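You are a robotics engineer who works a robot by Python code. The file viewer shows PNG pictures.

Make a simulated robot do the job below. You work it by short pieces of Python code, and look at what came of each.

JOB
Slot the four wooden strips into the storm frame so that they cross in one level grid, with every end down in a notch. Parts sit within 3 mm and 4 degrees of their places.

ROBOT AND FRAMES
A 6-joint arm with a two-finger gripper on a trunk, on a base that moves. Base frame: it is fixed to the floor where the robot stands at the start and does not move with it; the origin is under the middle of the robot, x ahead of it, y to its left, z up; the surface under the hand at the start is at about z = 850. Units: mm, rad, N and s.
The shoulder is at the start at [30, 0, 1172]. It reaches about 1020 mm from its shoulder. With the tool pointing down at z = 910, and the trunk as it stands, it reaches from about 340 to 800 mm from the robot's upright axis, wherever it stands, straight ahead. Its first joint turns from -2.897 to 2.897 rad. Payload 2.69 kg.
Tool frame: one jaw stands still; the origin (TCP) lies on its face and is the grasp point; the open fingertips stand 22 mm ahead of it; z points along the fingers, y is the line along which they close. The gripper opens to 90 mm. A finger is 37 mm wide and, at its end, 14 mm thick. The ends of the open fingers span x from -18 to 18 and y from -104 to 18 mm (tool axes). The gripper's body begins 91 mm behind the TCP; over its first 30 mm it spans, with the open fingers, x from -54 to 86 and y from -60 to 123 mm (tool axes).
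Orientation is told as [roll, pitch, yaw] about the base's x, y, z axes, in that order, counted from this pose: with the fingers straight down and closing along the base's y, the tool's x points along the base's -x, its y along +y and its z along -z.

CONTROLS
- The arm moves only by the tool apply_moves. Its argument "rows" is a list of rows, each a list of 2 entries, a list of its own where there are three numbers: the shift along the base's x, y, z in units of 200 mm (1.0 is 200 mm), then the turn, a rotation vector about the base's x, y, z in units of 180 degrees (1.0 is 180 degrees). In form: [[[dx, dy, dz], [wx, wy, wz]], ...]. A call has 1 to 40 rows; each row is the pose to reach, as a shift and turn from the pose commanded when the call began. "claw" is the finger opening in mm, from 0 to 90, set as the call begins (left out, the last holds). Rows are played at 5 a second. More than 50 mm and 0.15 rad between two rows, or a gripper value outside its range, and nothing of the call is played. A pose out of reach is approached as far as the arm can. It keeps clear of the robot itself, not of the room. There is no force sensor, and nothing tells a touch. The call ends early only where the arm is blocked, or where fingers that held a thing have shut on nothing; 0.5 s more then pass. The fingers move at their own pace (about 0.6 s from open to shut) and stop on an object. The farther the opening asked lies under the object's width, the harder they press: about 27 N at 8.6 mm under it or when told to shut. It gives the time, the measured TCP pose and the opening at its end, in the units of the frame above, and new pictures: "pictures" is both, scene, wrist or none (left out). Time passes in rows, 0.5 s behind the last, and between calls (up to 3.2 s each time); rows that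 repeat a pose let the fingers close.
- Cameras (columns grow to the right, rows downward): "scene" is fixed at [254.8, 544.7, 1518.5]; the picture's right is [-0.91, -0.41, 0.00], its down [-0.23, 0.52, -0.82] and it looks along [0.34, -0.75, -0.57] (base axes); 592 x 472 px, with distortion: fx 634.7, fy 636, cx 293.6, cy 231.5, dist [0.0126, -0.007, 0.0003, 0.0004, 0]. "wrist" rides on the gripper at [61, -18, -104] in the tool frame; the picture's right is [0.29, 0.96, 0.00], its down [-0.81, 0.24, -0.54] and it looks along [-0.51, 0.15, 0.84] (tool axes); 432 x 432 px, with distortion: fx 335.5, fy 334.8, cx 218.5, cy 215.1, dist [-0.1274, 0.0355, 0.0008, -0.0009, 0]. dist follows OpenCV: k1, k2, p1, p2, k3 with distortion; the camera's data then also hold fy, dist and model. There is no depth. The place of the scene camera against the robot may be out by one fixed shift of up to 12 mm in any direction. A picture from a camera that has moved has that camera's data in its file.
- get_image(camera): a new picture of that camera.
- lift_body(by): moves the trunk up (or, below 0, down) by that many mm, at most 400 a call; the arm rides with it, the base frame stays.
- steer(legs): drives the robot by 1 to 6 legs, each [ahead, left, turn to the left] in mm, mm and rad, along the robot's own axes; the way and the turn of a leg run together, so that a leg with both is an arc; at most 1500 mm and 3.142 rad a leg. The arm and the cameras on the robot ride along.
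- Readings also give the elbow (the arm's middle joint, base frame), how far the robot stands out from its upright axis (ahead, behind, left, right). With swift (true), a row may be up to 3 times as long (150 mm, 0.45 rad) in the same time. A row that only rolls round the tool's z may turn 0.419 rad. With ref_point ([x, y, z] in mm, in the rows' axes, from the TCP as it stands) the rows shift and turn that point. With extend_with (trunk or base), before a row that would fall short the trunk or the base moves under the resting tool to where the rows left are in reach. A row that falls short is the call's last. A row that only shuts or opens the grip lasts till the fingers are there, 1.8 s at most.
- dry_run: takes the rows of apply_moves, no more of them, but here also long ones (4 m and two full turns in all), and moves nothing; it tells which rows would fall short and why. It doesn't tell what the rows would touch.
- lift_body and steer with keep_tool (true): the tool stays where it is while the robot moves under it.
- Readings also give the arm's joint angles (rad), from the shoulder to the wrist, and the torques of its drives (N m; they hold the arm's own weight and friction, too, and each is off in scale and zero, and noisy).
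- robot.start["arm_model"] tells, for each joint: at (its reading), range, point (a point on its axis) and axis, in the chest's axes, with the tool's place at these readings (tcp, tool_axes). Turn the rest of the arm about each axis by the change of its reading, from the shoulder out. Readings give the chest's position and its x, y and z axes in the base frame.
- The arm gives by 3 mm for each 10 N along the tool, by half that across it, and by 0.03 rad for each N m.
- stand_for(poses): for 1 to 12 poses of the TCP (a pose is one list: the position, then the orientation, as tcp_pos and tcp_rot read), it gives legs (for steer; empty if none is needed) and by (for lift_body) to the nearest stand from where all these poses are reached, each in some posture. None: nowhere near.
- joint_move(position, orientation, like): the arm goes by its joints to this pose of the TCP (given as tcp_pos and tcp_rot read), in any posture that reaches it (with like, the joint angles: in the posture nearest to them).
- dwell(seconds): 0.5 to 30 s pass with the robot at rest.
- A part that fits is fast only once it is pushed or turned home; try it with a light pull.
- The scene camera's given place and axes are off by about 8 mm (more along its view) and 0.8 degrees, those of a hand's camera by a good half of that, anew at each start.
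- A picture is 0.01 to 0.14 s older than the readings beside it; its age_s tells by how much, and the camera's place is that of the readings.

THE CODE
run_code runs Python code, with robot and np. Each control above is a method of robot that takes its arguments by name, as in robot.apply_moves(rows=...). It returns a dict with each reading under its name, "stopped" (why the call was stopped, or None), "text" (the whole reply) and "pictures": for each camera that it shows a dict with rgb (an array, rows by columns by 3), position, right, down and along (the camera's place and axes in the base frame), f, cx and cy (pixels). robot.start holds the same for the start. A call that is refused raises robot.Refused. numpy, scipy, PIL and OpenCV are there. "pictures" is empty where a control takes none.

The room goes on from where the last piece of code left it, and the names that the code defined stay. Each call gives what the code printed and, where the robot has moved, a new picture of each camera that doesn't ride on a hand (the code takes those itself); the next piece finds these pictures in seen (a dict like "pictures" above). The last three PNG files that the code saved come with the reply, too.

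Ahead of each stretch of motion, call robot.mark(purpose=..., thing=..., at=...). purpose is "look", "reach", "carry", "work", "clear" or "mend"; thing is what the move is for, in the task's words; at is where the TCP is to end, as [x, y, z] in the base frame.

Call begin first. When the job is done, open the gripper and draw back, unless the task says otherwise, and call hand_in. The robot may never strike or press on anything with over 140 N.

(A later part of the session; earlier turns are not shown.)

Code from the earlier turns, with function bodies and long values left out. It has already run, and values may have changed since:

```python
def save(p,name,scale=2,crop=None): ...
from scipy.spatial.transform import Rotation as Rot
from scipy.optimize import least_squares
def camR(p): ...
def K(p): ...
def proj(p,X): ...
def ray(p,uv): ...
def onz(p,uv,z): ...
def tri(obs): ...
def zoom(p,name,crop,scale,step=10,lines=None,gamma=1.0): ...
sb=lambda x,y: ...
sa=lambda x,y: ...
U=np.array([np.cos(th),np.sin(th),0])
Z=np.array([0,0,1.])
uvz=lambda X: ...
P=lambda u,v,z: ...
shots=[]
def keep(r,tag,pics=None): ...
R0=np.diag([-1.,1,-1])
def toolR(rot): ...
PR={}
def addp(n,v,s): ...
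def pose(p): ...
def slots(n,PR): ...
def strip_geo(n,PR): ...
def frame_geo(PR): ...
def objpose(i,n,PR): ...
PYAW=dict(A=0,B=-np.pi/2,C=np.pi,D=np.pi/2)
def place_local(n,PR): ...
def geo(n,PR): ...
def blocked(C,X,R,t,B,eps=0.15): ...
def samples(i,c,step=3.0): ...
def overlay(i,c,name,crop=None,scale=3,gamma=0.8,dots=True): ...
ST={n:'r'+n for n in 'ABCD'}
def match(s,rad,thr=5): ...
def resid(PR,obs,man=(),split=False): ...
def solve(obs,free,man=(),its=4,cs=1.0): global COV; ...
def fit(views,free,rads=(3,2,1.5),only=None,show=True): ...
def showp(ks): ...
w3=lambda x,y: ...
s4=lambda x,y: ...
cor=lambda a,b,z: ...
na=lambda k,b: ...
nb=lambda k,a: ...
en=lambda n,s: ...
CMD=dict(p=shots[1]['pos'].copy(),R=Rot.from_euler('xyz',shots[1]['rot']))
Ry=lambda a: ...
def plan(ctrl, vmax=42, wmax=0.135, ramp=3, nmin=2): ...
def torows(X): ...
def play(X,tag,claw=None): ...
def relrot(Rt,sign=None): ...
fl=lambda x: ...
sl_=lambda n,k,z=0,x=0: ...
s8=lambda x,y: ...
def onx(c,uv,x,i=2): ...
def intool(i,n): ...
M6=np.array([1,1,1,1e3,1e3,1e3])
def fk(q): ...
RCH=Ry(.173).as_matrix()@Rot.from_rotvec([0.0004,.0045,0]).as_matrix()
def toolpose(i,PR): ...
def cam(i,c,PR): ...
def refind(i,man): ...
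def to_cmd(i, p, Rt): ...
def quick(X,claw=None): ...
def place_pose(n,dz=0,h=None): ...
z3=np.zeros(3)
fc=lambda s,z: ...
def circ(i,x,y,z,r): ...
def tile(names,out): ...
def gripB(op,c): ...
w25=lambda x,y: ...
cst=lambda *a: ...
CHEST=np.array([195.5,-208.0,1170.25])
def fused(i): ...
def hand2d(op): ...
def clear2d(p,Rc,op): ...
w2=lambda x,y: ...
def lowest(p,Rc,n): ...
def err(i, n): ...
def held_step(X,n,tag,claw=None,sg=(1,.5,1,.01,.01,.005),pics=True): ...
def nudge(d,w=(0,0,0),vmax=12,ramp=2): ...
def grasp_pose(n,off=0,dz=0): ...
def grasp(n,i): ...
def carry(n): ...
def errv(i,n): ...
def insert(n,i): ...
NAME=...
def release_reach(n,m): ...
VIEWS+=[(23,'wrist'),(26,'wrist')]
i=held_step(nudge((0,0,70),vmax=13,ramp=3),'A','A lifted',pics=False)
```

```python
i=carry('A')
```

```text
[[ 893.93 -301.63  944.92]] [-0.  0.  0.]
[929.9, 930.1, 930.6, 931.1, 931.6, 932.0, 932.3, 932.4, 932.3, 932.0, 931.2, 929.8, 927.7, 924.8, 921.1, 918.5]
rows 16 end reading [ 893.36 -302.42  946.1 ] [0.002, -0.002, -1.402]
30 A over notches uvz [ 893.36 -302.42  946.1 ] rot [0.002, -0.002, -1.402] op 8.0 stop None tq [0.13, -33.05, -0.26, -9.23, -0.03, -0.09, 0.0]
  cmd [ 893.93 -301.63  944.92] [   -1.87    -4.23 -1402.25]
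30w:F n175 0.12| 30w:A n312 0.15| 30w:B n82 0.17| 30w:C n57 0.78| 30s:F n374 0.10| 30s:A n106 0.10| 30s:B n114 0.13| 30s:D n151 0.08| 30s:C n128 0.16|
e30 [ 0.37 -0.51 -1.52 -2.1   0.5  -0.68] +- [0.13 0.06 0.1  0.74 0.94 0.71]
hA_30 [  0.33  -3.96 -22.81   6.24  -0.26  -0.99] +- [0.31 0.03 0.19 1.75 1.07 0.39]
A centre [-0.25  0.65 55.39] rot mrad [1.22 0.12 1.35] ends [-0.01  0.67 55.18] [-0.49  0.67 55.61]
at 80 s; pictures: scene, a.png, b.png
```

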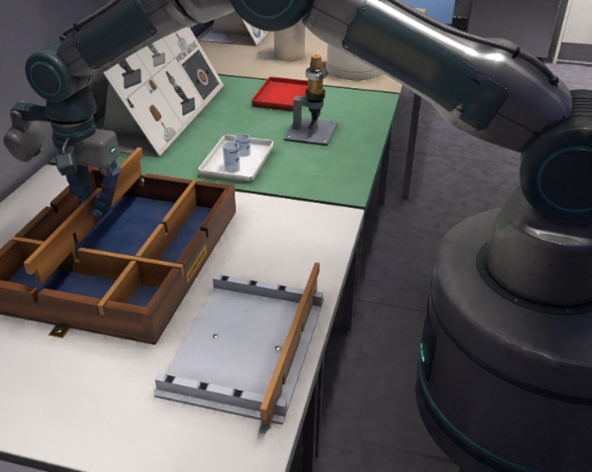

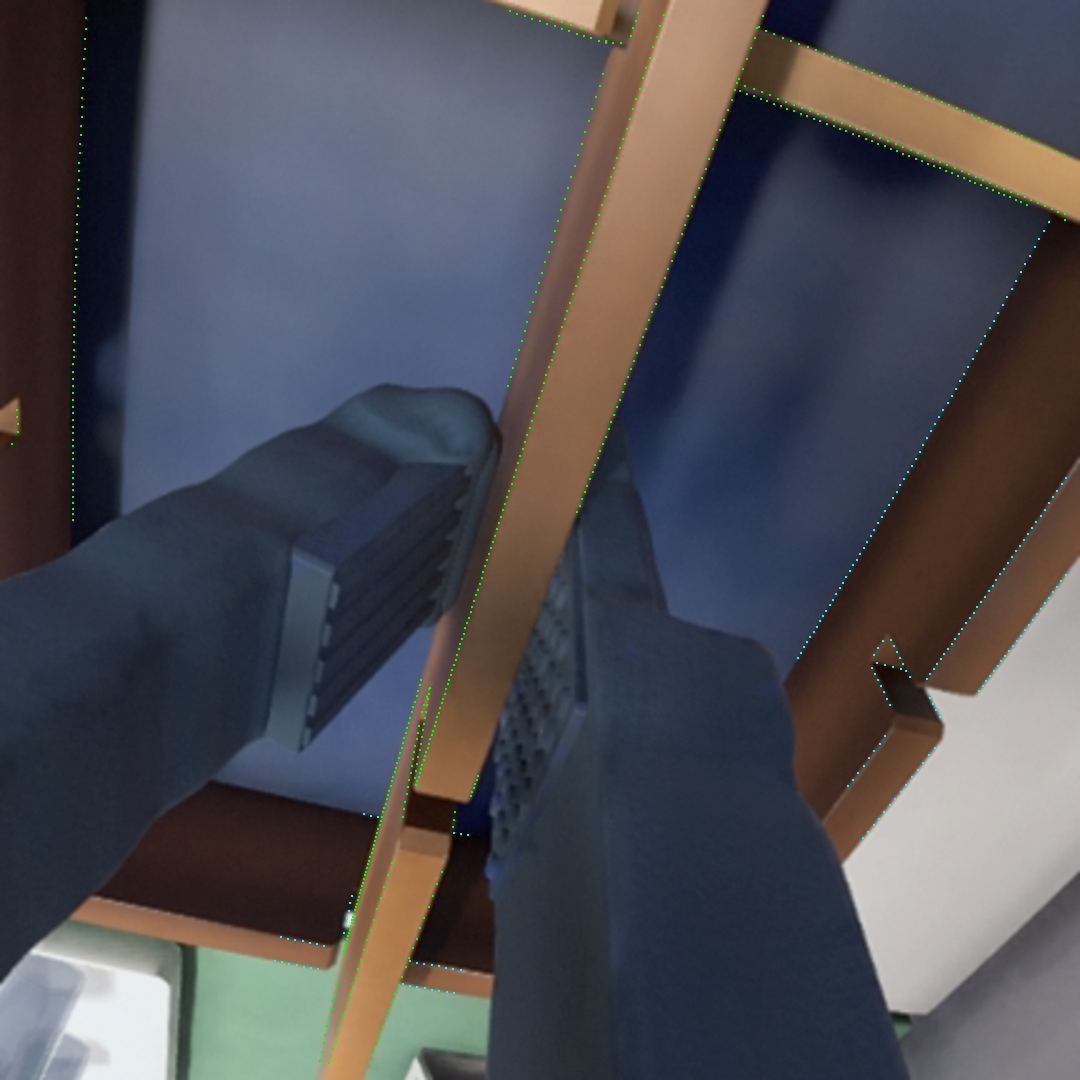

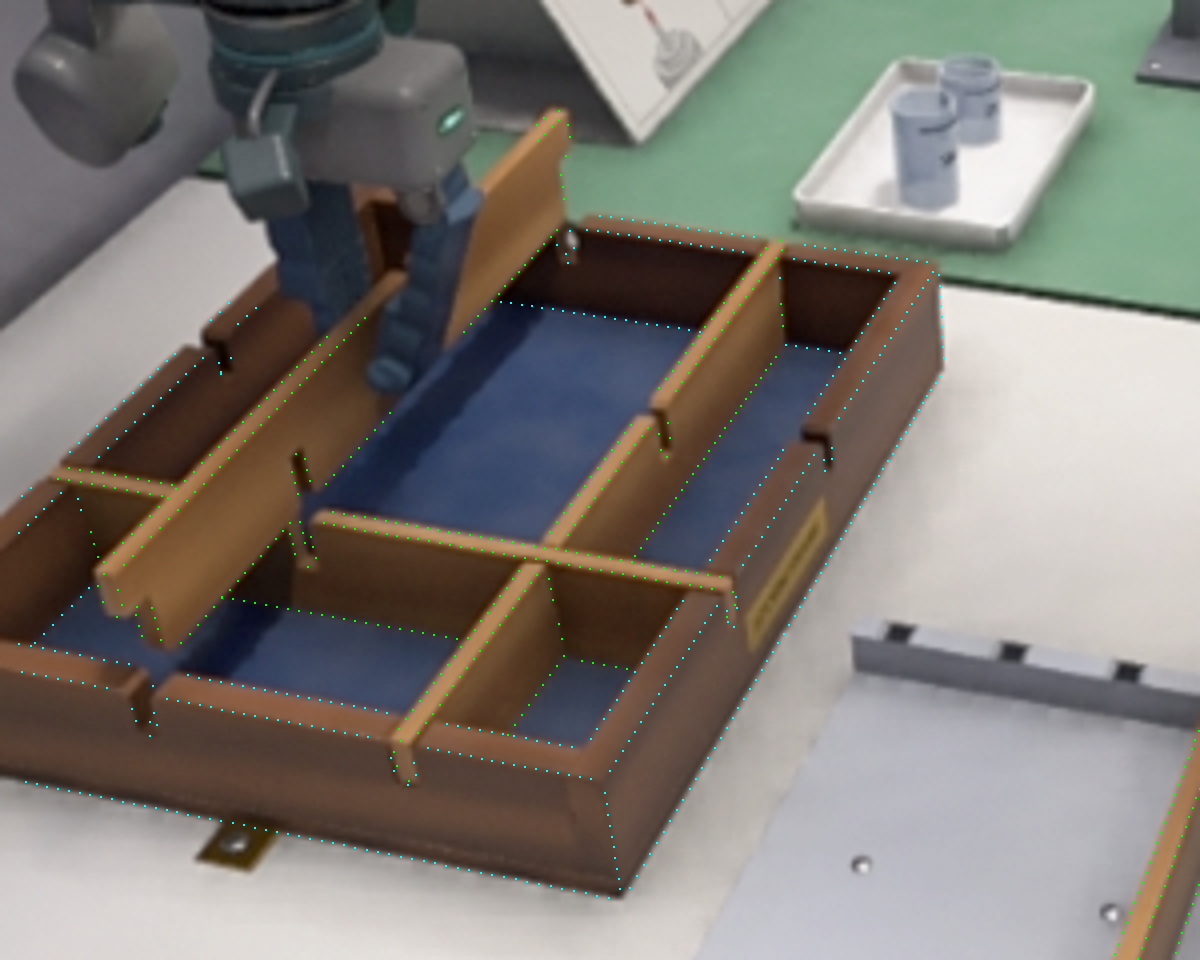

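```python
def insert(n,i):
    d,r=errv(i,n); j=held_step(nudge((-d[0]*.7,-d[1]*.6,28-d[2]),-r*.3,vmax=12),n,n+' at laps',pics=False)
    d,r=errv(j,n); assert abs(d[:2]).max()<1.3 and abs(r[2])<8 and abs(d[2]-28)<2 and not shots[j]['r']['stopped']
    return held_step(nudge((-d[0]*.7,-d[1]*.7,.2-d[2]),-r*.3,vmax=8),n,n+' home')
i=insert('A',30)
```

```text
rows 5 end reading [ 893.35 -303.03  918.7 ] [0.0, -0.004, -1.4]
31 A at laps uvz [ 893.35 -303.03  918.7 ] rot [0.0, -0.004, -1.4] op 8.0 stop None tq [0.75, -33.47, -0.28, -8.9, 0.09, -0.11, -0.06]
  cmd [ 894.11 -302.04  917.53] [   -1.83    -4.59 -1402.65]
31w:F n166 0.13| 31w:A n304 0.12| 31w:B n112 0.31| 31w:C n11 1.71| 31s:F n371 0.10| 31s:A n93 0.13| 31s:B n116 0.15| 31s:D n151 0.08| 31s:C n128 0.17|
e31 [-0.07 -0.22 -1.24 -2.98 -0.9  -2.07] +- [0.13 0.05 0.12 0.75 0.94 0.78]
hA_31 [  0.22  -3.95 -22.7    3.71  -0.2   -1.46] +- [0.44 0.03 0.2  1.96 1.12 0.41]
A centre [-0.86 -0.85 27.28] rot mrad [-2.8  -0.7  -0.55] ends [-0.94 -0.91 27.77] [-0.74 -0.91 26.78]
rows 6 end reading [ 893.98 -301.21  893.7 ] [0.001, 0.009, -1.401]
32 A home uvz [ 893.98 -301.21  893.7 ] rot [0.001, 0.009, -1.401] op 8.0 stop None tq [1.7, -30.42, -0.3, -7.53, -0.55, 0.18, -0.1]
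  cmd [ 894.7  -301.4   890.45] [   -2.05    -3.75 -1402.49]
32w:F n107 0.22| 32w:A n303 0.13| 32w:B n104 0.46| 32s:F n362 0.10| 32s:A n85 0.18| 32s:B n123 0.26| 32s:D n151 0.08| 32s:C n128 0.17|
e32 [-0.35  0.02 -0.43 -3.32 -0.98 -3.22] +- [0.12 0.04 0.13 0.74 1.03 0.75]
hA_32 [  0.8   -3.97 -22.92 -20.47  -0.57  -1.41] +- [0.42 0.03 0.21 2.21 1.24 0.43]
A centre [-0.61  1.21  2.91] rot mrad [-14.88  -2.18  -3.26] ends [-1.14  0.93  5.54] [0.02 0.89 0.28]
at 83 s; pictures: scene, a.png, b.png
```

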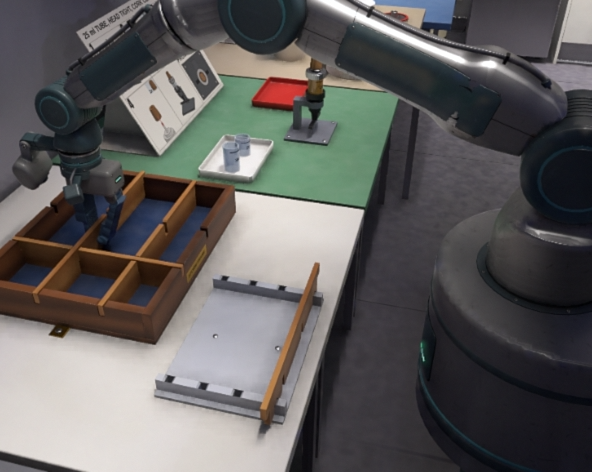

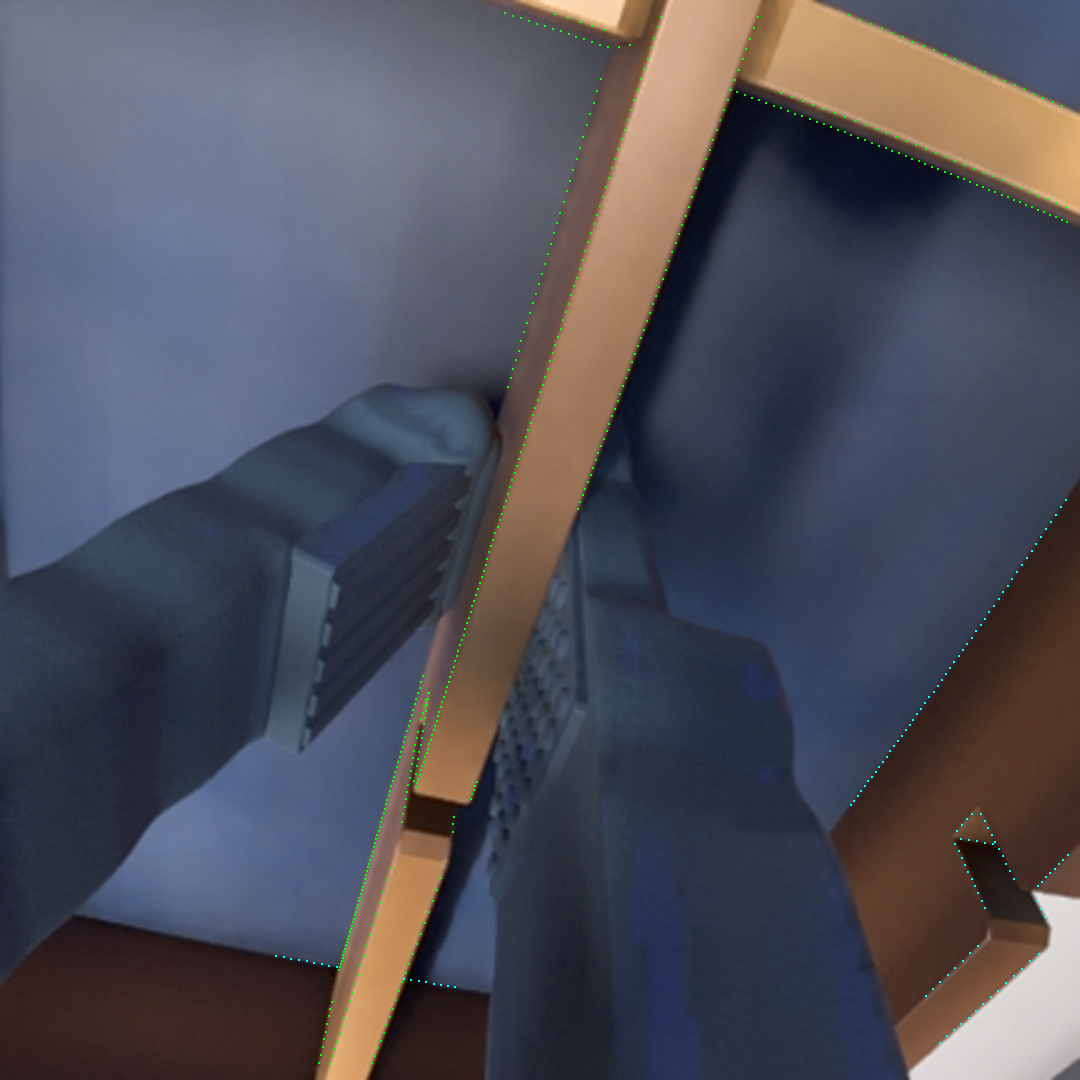

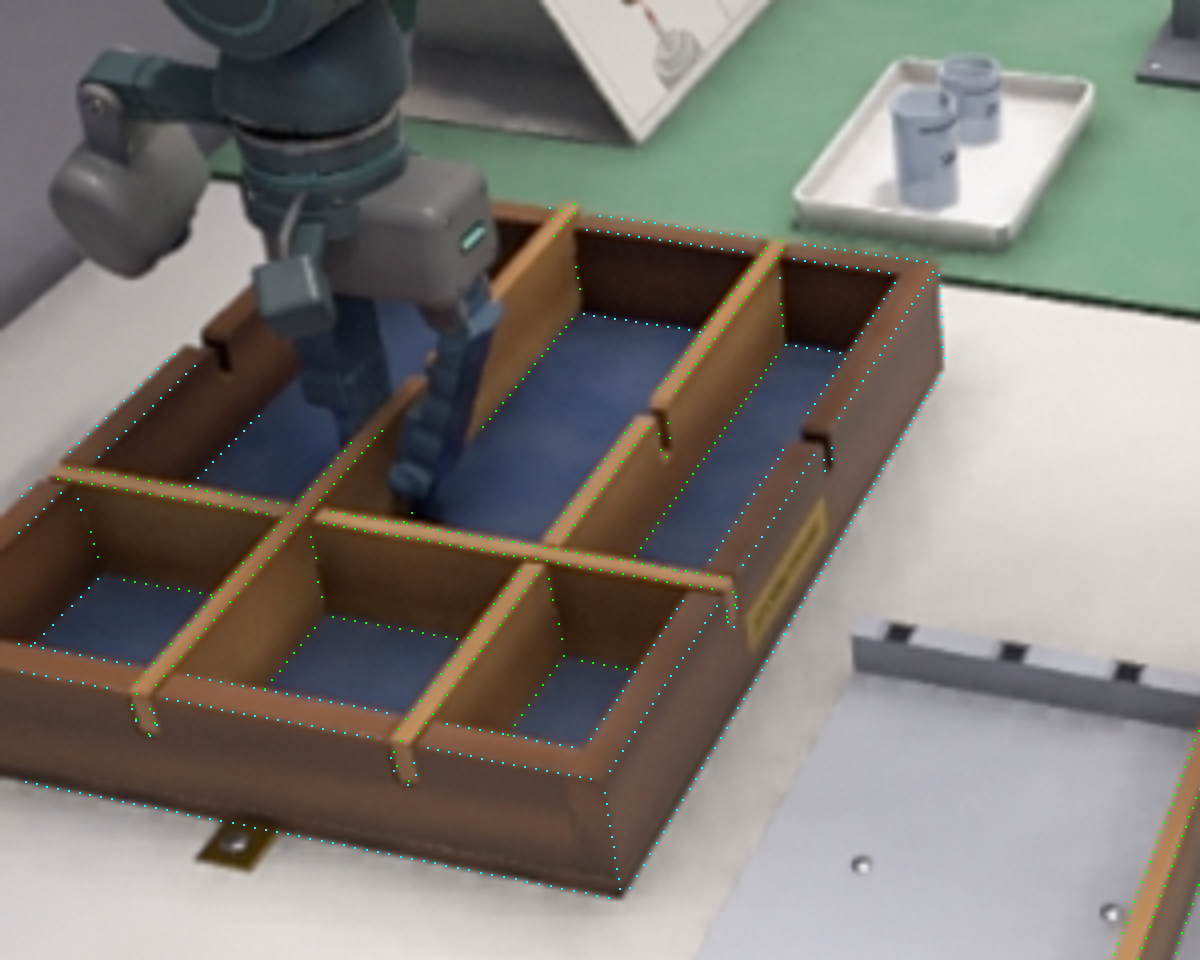

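```python
robot.mark(purpose='clear',thing=NAME['A'],at=fl(CMD['p']+Z*60))
addp('pA',np.zeros(6),np.array([1,1,3,.015,.03,.004])); ST['A']='pA'
i=play(np.array([np.r_[U*2.5,z3]]),'A released',claw=18); e='e%d'%i
fit([(i,'wrist')],[e],(5,3,2),only='F',show=False); fit([(i,'scene')],['pA'],(3,2),only='A',show=False); fit([(i,'wrist'),(i,'scene')],[e,'pA','pB'],(4,3,2,1.5)); err(i,'A'); err(i,'B')
overlay(i,'wrist','a.png',scale=2); overlay(i,'scene','b.png',(0,120,300,360),4,dots=False)
```

```text
rows 1 end reading [ 895.07 -301.91  889.7 ] [-0.006, -0.001, -1.402]
33 A released uvz [ 895.07 -301.91  889.7 ] rot [-0.006, -0.001, -1.402] op 18.1 stop None tq [-0.19, -32.95, -0.29, -8.52, -0.07, -0.1, 0.01]
  cmd [ 897.2  -301.4   890.45] [   -2.05    -3.75 -1402.49]
33w:F n111 0.14| 33w:A n382 0.12| 33w:B n99 0.09| 33s:F n362 0.09| 33s:A n91 0.18| 33s:B n124 0.22| 33s:D n150 0.07| 33s:C n128 0.17|
A centre [-0.55  0.33  0.67] rot mrad [-2.76  1.6  -1.56] ends [-0.86  0.27  1.15] [-0.3   0.27  0.18]
B centre [-0.13 -0.71  0.17] rot mrad [19.45  0.64  1.16] ends [-0.15 -0.49  0.26] [-0.15 -0.16  0.08]
at 84 s; pictures: scene, a.png, b.png
```

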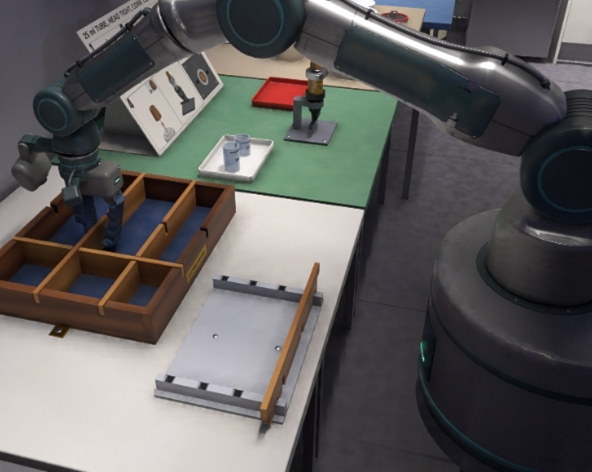

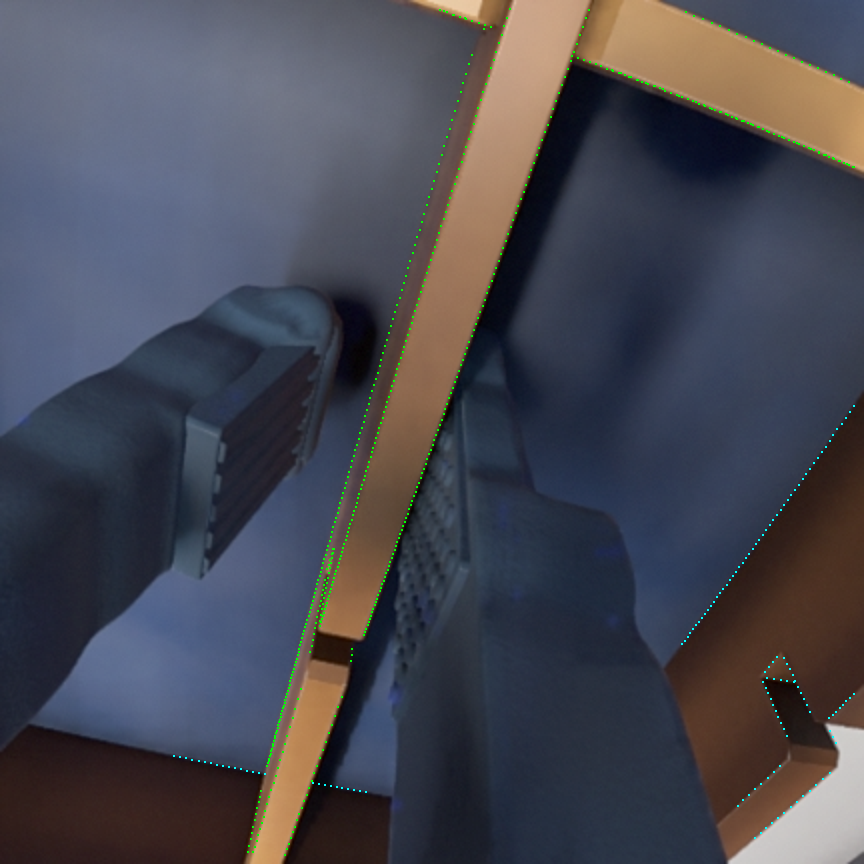

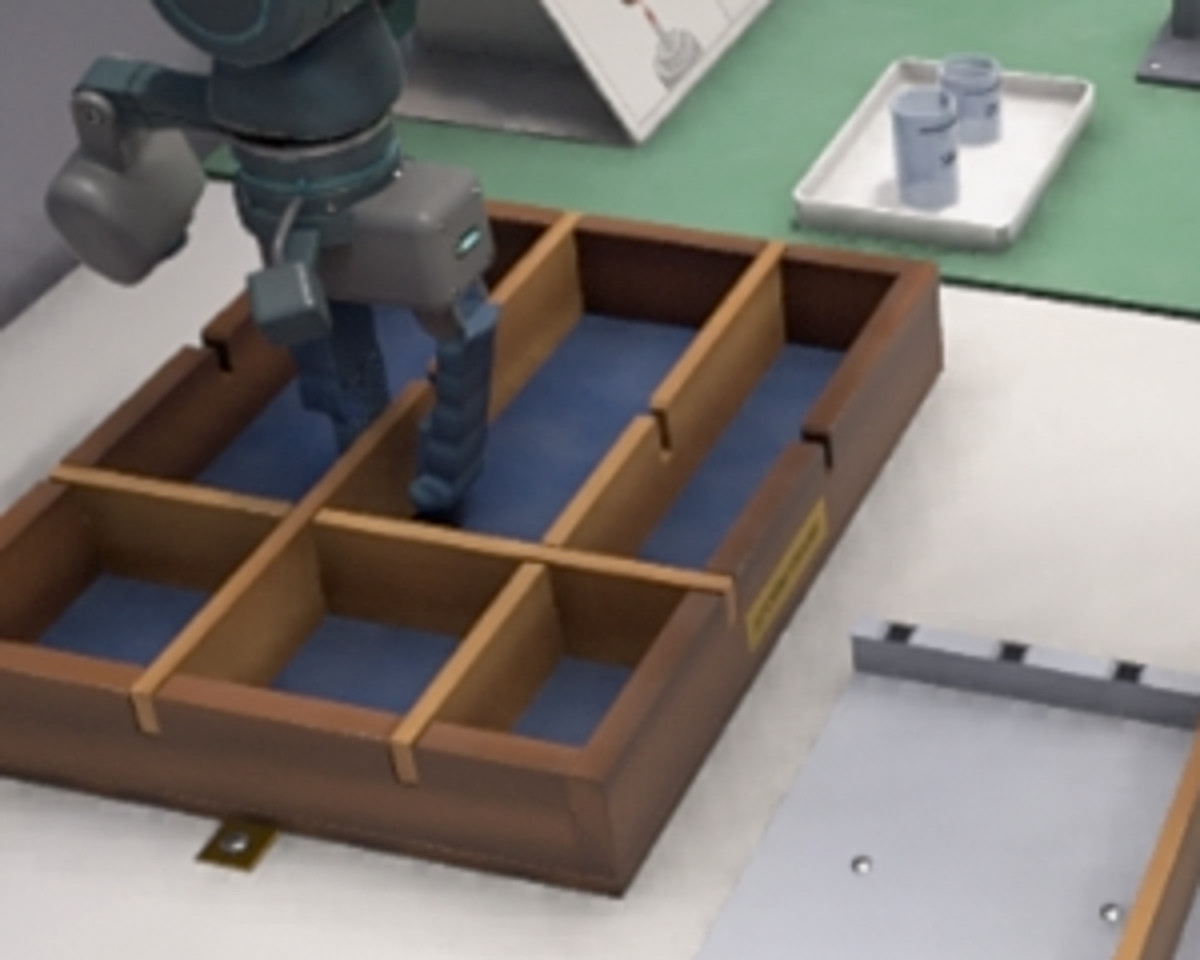

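```python
pD,RD=grasp_pose('D')
def ikres(x):
    R,t=fk([x[0],x[1],0,x[2],x[3],x[4],x[5]]); return np.r_[CHEST+RCH@t-pD,300*Rot.from_matrix(RCH@R@R0@RD.as_matrix().T).as_rotvec()]
print('joints at D',least_squares(ikres,[-.24,.58,2.35,0,.2,1.8]).x)
p0=CMD['p'].copy(); y=CMD['R'].apply([0,1,0]); p,Rt=grasp_pose('D',4.5,55); w=relrot(Rt)
X=plan([(p0+y*1.5+Z*4,z3),(p0+y*1.5+Z*40,z3),(p0+y*1+Z*80,z3),(p+Z*25,w),(p,w)],vmax=38,wmax=.14,ramp=3)
dr=robot.dry_run(rows=torows(np.r_[X,[np.r_[pD-p0,w]]]))['text']; assert dr.startswith('every')
robot.mark(purpose='reach',thing=NAME['D'],at=fl(pD))
i=play(X,'over D'); e='e%d'%i; pl=[k for k in ST.values() if k[0]=='p']
fit([(i,'wrist')],[e],(5,3,2),show=False); fit([(i,'wrist'),(i,'scene'),(33,'wrist')],[e]+pl,(2,1.5)); showp([e]); print(intool(i,'D')*M6)
for k in pl: err(i,k[1])
overlay(i,'wrist','a.png',scale=2)
```

```text
joints at D [-0.27  0.57  2.45 -0.    0.12  1.85]
rows 16 end reading [ 511.67 -148.    941.2 ] [-0.003, -0.003, -1.405]
34 over D uvz [ 511.67 -148.    941.2 ] rot [-0.003, -0.003, -1.405] op 18.1 stop None tq [0.67, -16.97, -0.29, -3.83, 0.07, 0.02, -0.02]
  cmd [ 512.88 -148.33  941.11] [    0.     -0.1 -1402.8]
34w:F n66 0.08| 34w:D n346 0.23| 34w:C n5 0.14| 34s:F n321 0.09| 34s:A n133 0.17| 34s:B n114 0.22| 34s:D n93 0.08| 34s:C n76 0.15| 33w:F n111 0.14| 33w:A n381 0.11| 33w:B n99 0.09|
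e34 [ 0.6  -0.26  0.04  0.45 -1.46 -0.56] +- [0.07 0.42 0.22 1.28 0.71 0.34]
[-0.37 -8.44 32.06  2.6  -3.4  -1.02]
A centre [-0.54  0.1   0.62] rot mrad [-2.74  1.54 -1.59] ends [-0.86  0.05  1.11] [-0.29  0.04  0.14]
B centre [-0.08 -0.71  0.16] rot mrad [19.44  0.6   1.21] ends [-0.1  -0.5   0.25] [-0.1  -0.15  0.08]
C centre [-0.22 -0.15 -0.11] rot mrad [  1.42 -10.51  -0.05] ends [-0.01 -0.12  0.15] [-0.02 -0.12 -0.36]
at 88 s; pictures: scene, a.png
```

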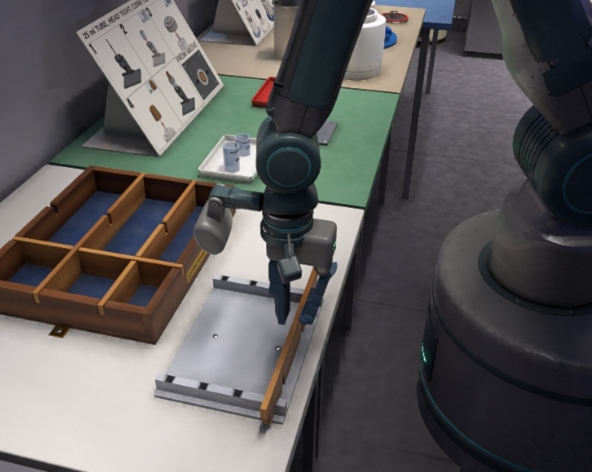

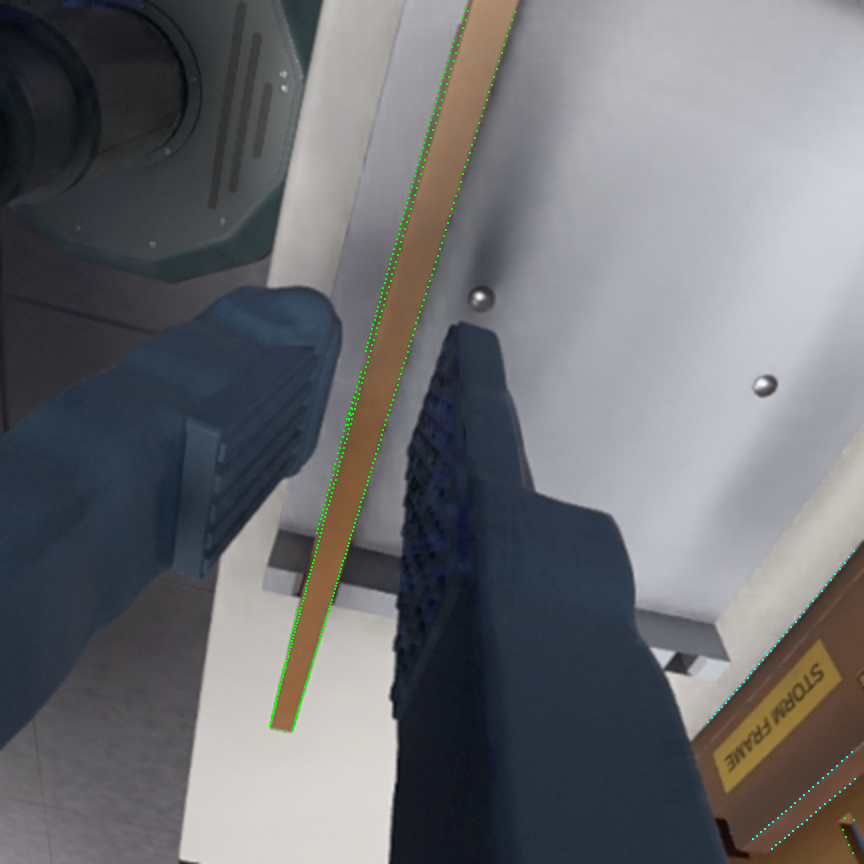

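```python
i=grasp('D',34)
assert abs(PR['hD'][1]+3.9)<.7 and 7<shots[i]['op']<9
robot.mark(purpose='carry',thing=NAME['D'],at=fl(place_pose('D')[0]))
i=held_step(nudge((0,0,70),vmax=13,ramp=3),'D','D lifted',pics=False)
```

```text
[[ -4.19  -0.43 -55.05]] [ 1.4  -0.51 -0.01]
rows 6 end reading [ 506.67 -146.41  885.3 ] [-0.003, -0.001, -1.405]
35 at D uvz [ 506.67 -146.41  885.3 ] rot [-0.003, -0.001, -1.405] op 18.1 stop None tq [-0.13, -17.87, -0.31, -2.34, -0.04, -0.1, -0.02]
  cmd [ 508.69 -148.76  886.06] [    0.74     1.2  -1402.81]
35w:F n13 0.03| 35w:D n378 0.14|
[ -0.88  -4.46 -23.97   1.54  -3.3   -0.7 ]
rows 2 end reading [ 506.51 -146.78  885.7 ] [0.004, 0.002, -1.403]
36 grip D uvz [ 506.51 -146.78  885.7 ] rot [0.004, 0.002, -1.403] op 8.0 stop None tq [-0.34, -17.46, -0.32, -2.83, 0.16, -0.14, 0.0]
  cmd [ 508.69 -148.76  886.06] [    0.74     1.2  -1402.81]
36w:F n13 0.03| 36w:D n329 0.11| 36s:F n329 0.10| 36s:A n132 0.18| 36s:B n118 0.23| 36s:D n65 0.09| 36s:C n114 0.15|
e36 [ 0.65  0.23  0.55 -0.31 -0.57  0.01] +- [0.26 0.56 0.39 1.4  1.26 1.31]
hD [ -0.22  -3.93 -24.17   2.56  -0.28  -0.46] +- [0.2  0.05 0.27 2.98 1.12 0.52]
rows 9 end reading [ 507.47 -148.78  955.7 ] [0.006, 0.002, -1.403]
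37 D lifted uvz [ 507.47 -148.78  955.7 ] rot [0.006, 0.002, -1.403] op 8.0 stop None tq [-0.23, -15.18, -0.3, -4.8, -0.03, 0.03, -0.01]
  cmd [ 508.69 -148.76  956.06] [    0.74     1.2  -1402.81]
37w:F n74 0.08| 37w:B n1 0.20| 37w:D n341 0.07| 37w:C n12 0.20| 37s:F n327 0.10| 37s:A n133 0.17| 37s:B n125 0.21| 37s:D n73 0.12| 37s:C n85 0.15|
e37 [ 0.2  -0.33  0.37 -0.05 -1.24  0.4 ] +- [0.23 0.39 0.37 1.2  1.03 0.85]
hD_37 [ -0.22  -3.84 -23.74   0.99  -0.1   -0.89] +- [0.19 0.05 0.28 2.64 0.95 0.45]
D centre [-351.17  186.     66.69] rot mrad [    5.57    -3.05 -1571.19] ends [-493.88   43.27   66.46] [-208.25  328.79   66.91]
at 92 s; pictures: scene, a.png
```

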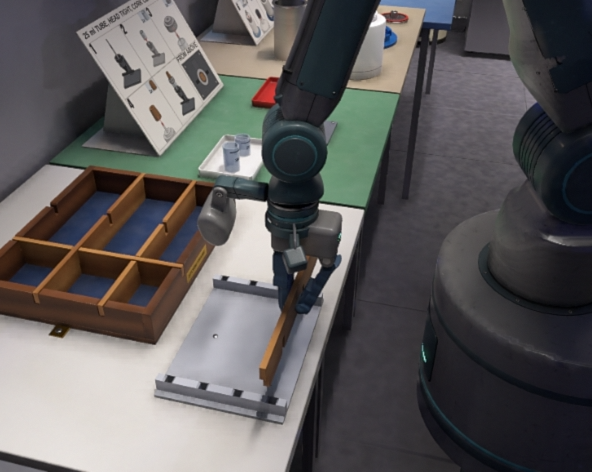

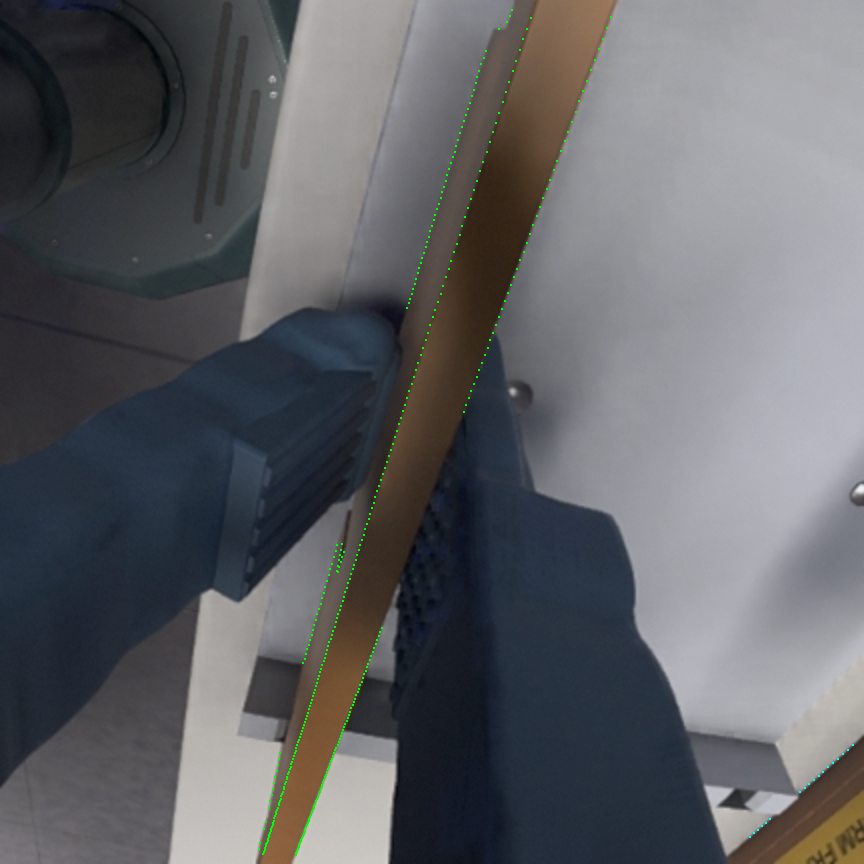

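```python
i=carry('D')
```

```text
[[ 854.57 -333.59  944.33]] [-0.   -0.    1.57]
[929.9, 930.1, 930.5, 930.9, 931.3, 931.7, 932.0, 932.3, 932.4, 932.5, 932.5, 932.3, 931.9, 931.3, 930.4, 928.9, 926.8, 924.1, 920.9, 918.4]
rows 20 end reading [ 852.38 -334.39  942.7 ] [0.0, 0.003, 0.17]
38 D over notches uvz [ 852.38 -334.39  942.7 ] rot [0.0, 0.003, 0.17] op 8.0 stop None tq [0.34, -31.3, -0.33, -8.53, 0.1, -0.07, 0.02]
  cmd [ 854.57 -333.59  944.33] [ -0.1   -1.42 168.34]
38w:F n102 0.08| 38w:A n140 0.31| 38w:B n112 0.17| 38w:D n335 0.13| 38w:C n88 0.19| 38s:F n365 0.11| 38s:A n98 0.18| 38s:B n124 0.22| 38s:D n91 0.19| 38s:C n105 0.15|
e38 [ 0.42  0.3  -0.79  1.11  1.96  0.72] +- [0.05 0.09 0.08 0.5  0.72 0.49]
hD_38 [ -0.32  -3.84 -23.91   1.15   0.32  -1.25] +- [0.24 0.03 0.2  2.33 0.96 0.41]
D centre [-1.05 -0.12 54.7 ] rot mrad [1.14 4.73 2.  ] ends [-1.15  0.19 54.03] [-1.14 -0.38 55.38]
at 97 s; pictures: scene, a.png, b.png
```

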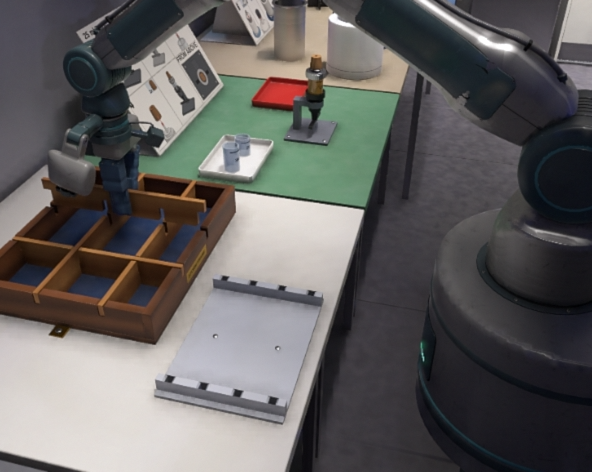

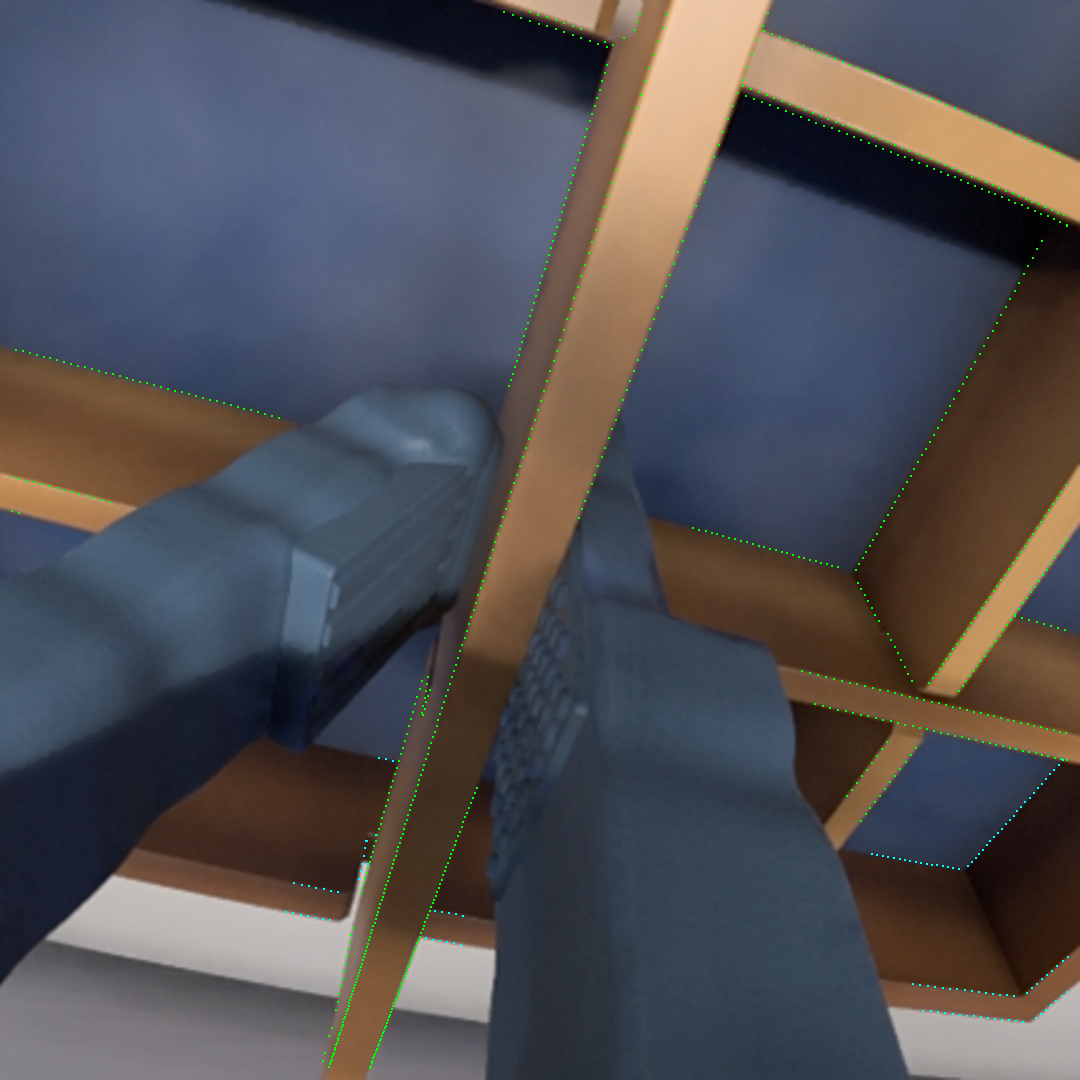

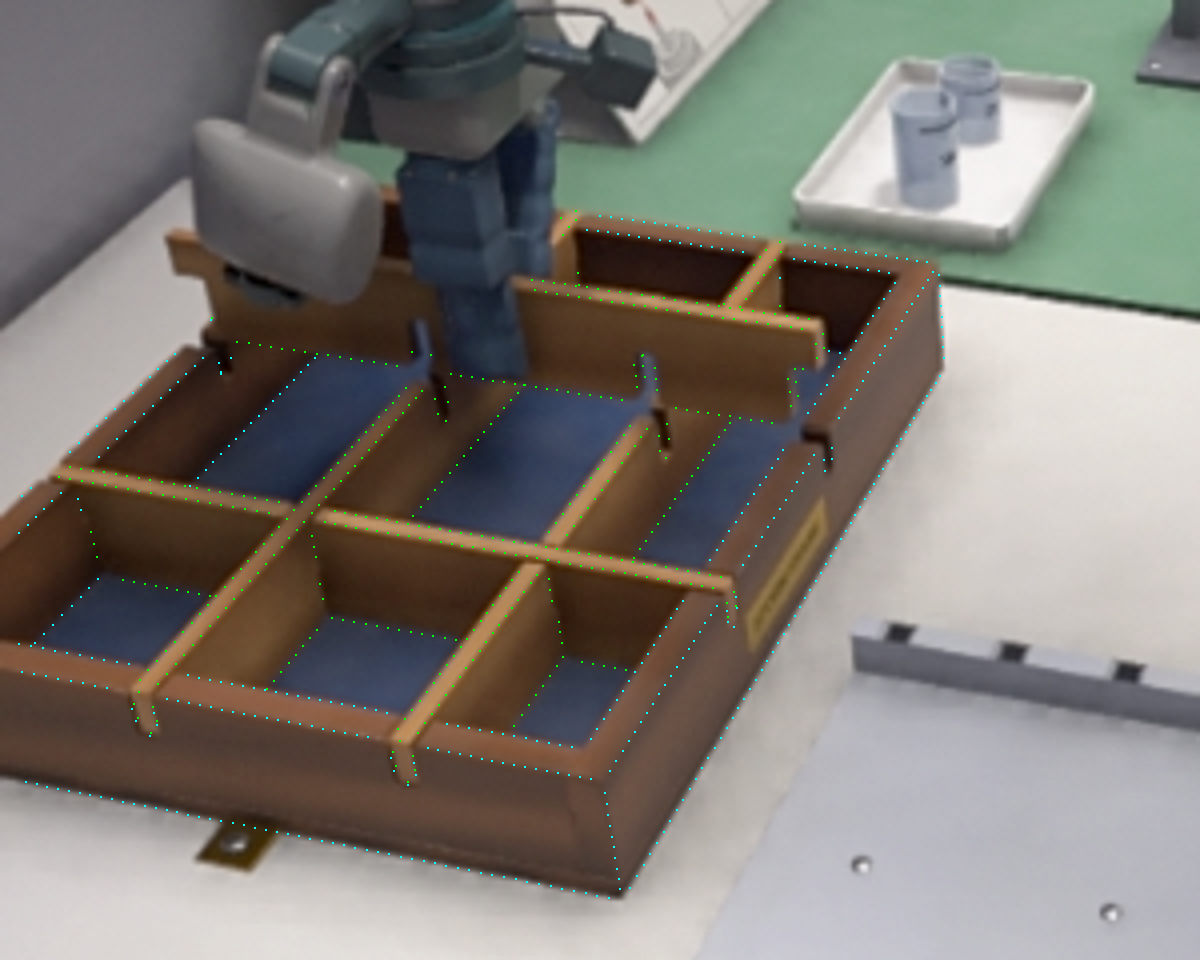

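```python
j=held_step(nudge((1.0,.1,-26.7),(-.3,-1.5,-.5),vmax=12),'D','D at laps',pics=False)
d,r=errv(j,'D'); assert abs(d[:2]).max()<1.3 and abs(r[2])<8 and abs(d[2]-28)<2 and not shots[j]['r']['stopped']
i=held_step(nudge((-d[0]*.4,-d[1]*.4,.2-d[2]),-r*.25,vmax=8),'D','D home')
```

```text
rows 5 end reading [ 855.34 -334.31  916.7 ] [0.0, 0.002, 0.17]
39 D at laps uvz [ 855.34 -334.31  916.7 ] rot [0.0, 0.002, 0.17] op 8.0 stop None tq [-0.03, -30.94, -0.38, -8.55, 0.07, 0.02, -0.01]
  cmd [ 855.57 -333.49  917.63] [ -0.39  -2.92 167.84]
39w:F n80 0.14| 39w:A n92 0.22| 39w:B n87 0.22| 39w:D n330 0.14| 39w:C n106 0.31| 39s:F n344 0.10| 39s:A n82 0.17| 39s:B n124 0.22| 39s:D n73 0.18| 39s:C n108 0.16|
e39 [-0.   -0.2  -0.9   1.75 -0.08 -2.22] +- [0.04 0.1  0.08 0.68 0.64 0.66]
hD_39 [ -0.32  -3.87 -24.16   3.21   0.14  -0.71] +- [0.21 0.03 0.2  2.27 1.1  0.41]
D centre [ 0.28  0.18 28.15] rot mrad [ 1.09  4.54 -0.67] ends [ 0.18  0.11 27.5 ] [ 0.19  0.3  28.8 ]
rows 6 end reading [ 854.66 -333.58  888.6 ] [0.0, 0.002, 0.17]
40 D home uvz [ 854.66 -333.58  888.6 ] rot [0.0, 0.002, 0.17] op 8.0 stop None tq [-2.06, -31.92, -0.22, -7.84, 0.56, 0.19, 0.01]
  cmd [ 855.5  -333.57  889.69] [ -0.65  -4.06 168.01]
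40w:F n31 0.18| 40w:A n86 0.39| 40w:B n55 0.37| 40w:D n310 0.10| 40w:C n81 0.38| 40s:F n331 0.11| 40s:A n64 0.15| 40s:B n124 0.23| 40s:D n59 0.10| 40s:C n116 0.16|
e40 [ 0.63 -0.19 -0.49  1.67 -0.79 -1.82] +- [0.03 0.09 0.07 0.7  0.77 0.75]
hD_40 [ -0.27  -3.9  -24.13  -0.88  -0.2   -1.36] +- [0.25 0.03 0.19 2.26 1.28 0.39]
D centre [0.06 0.46 0.56] rot mrad [ 1.39 -0.27 -1.72] ends [0.07 0.25 0.59] [0.07 0.74 0.52]
at 100 s; pictures: scene, a.png, b.png
```

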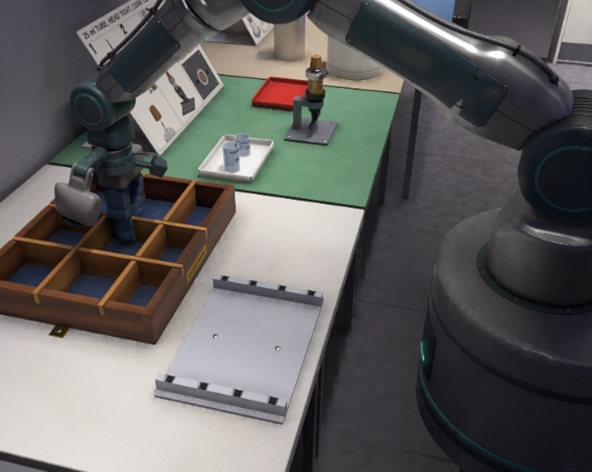

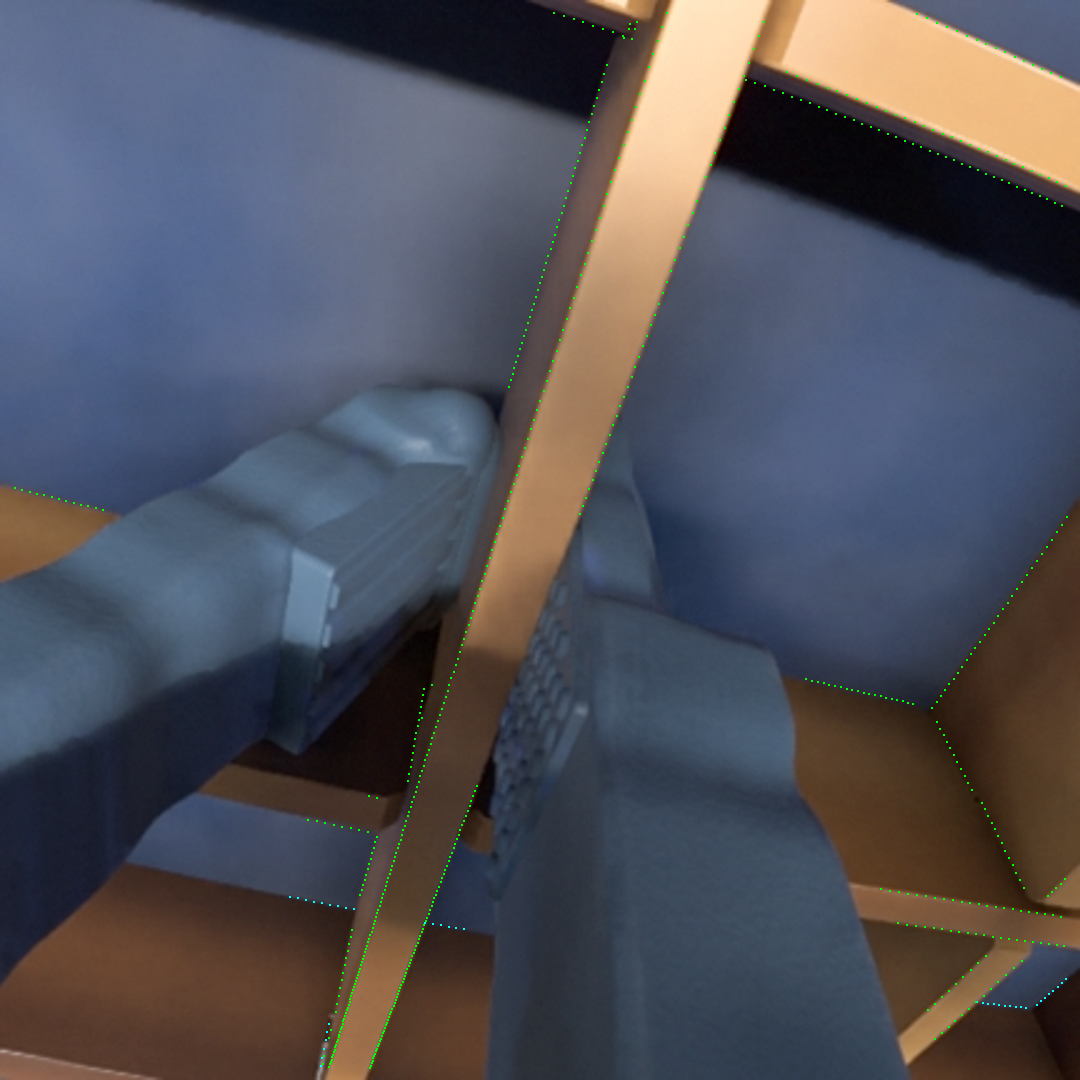

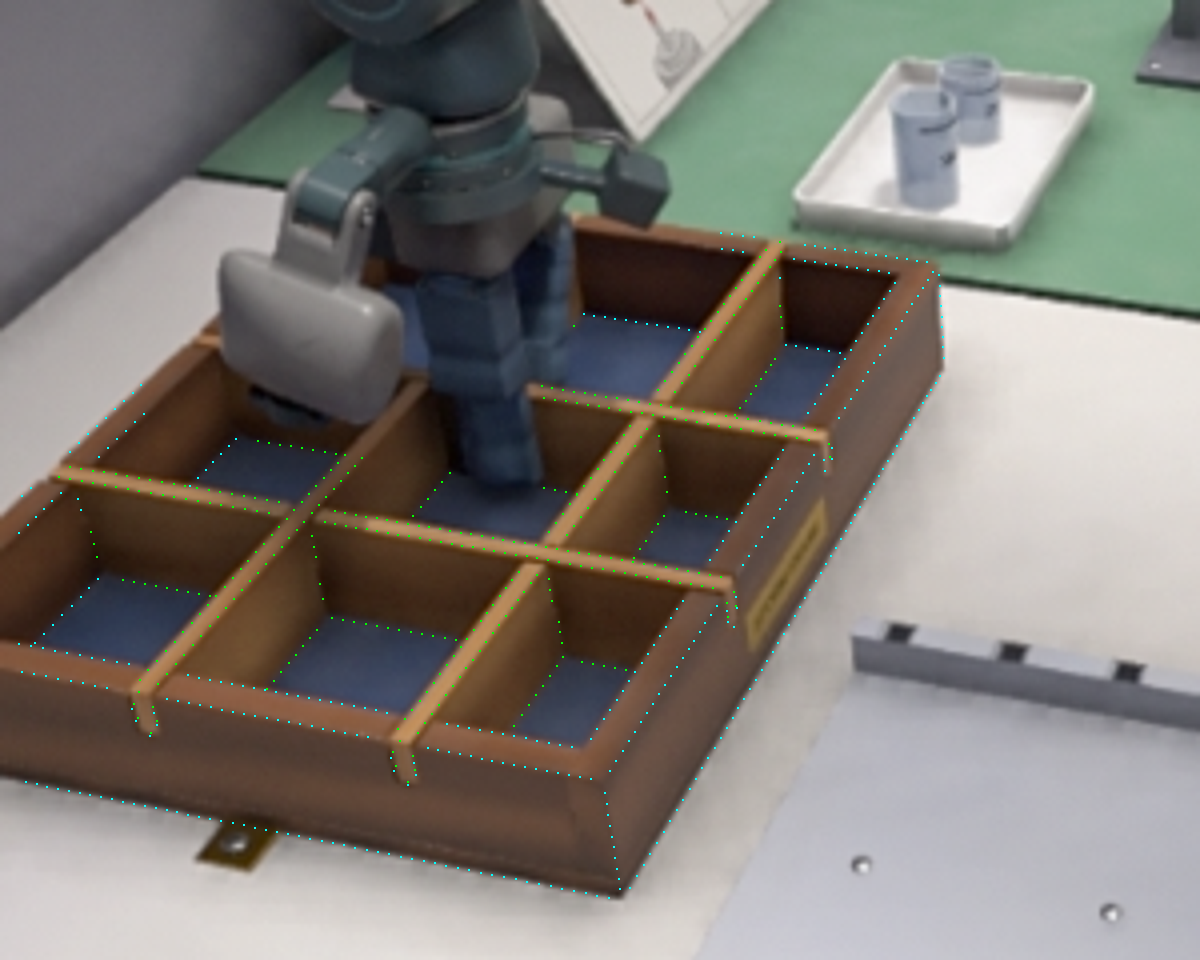

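```python
p0=CMD['p'].copy(); y=CMD['R'].apply([0,1,0]); pe=P(735,-335,1130)
X=plan([(p0+y*4+Z*2,z3),(p0+y*4+Z*40,z3),(p0+y*4+Z*110,z3),(pe,z3)],vmax=38,ramp=3)
assert robot.dry_run(rows=torows(X))['text'].startswith('every')
robot.mark(purpose='clear',thing=NAME['D'],at=fl(pe))
for n in 'ABCD': addp('p'+n+'f',np.zeros(6),np.array([2,2,3,.015,.03,.01])); ST[n]='p'+n+'f'
quick(np.zeros((1,6)),claw=40)
i=play(X,'final'); e='e%d'%i
fit([(i,'wrist')],[e],(5,3,2),only='F',show=False); fit([(i,'wrist'),(i,'scene')],[e]+list(ST.values()),(3,2,1.5))
for n in 'ABCD': err(i,n)
overlay(i,'wrist','a.png',scale=2.5,dots=False); overlay(i,'scene','b.png',(0,140,260,360),4,dots=False)
```

```text
rows 11 end reading [ 734.1  -334.86 1129.4 ] [0.002, -0.002, 0.17]
41 final uvz [ 734.1  -334.86 1129.4 ] rot [0.002, -0.002, 0.17] op 39.9 stop None tq [0.12, -22.15, -0.15, -8.99, -0.03, 0.08, 0.0]
  cmd [ 735. -335. 1130.] [ -0.65  -4.06 168.01]
41w:F n588 0.10| 41w:A n113 0.12| 41w:B n97 0.15| 41w:D n218 0.13| 41w:C n282 0.11| 41s:F n433 0.11| 41s:A n121 0.18| 41s:B n123 0.13| 41s:D n123 0.21| 41s:C n116 0.17|
A centre [-0.39  0.03  0.42] rot mrad [-1.06 -7.35 -1.21] ends [-0.46  0.01  0.6 ] [-0.03  0.01  0.23]
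B centre [-0.04 -0.62  0.13] rot mrad [-3.69  1.49  0.78] ends [-0.07 -0.8   0.34] [-0.07 -0.58 -0.08]
C centre [-0.46  0.22  0.51] rot mrad [-1.25 -3.32 -0.62] ends [-0.29  0.19  0.29] [-0.51  0.19  0.73]
D centre [-0.01  0.09  0.21] rot mrad [30.1   1.34 -0.8 ] ends [-0.04  0.58  0.02] [-0.04  0.8   0.41]
at 104 s; pictures: scene, a.png, b.png
```

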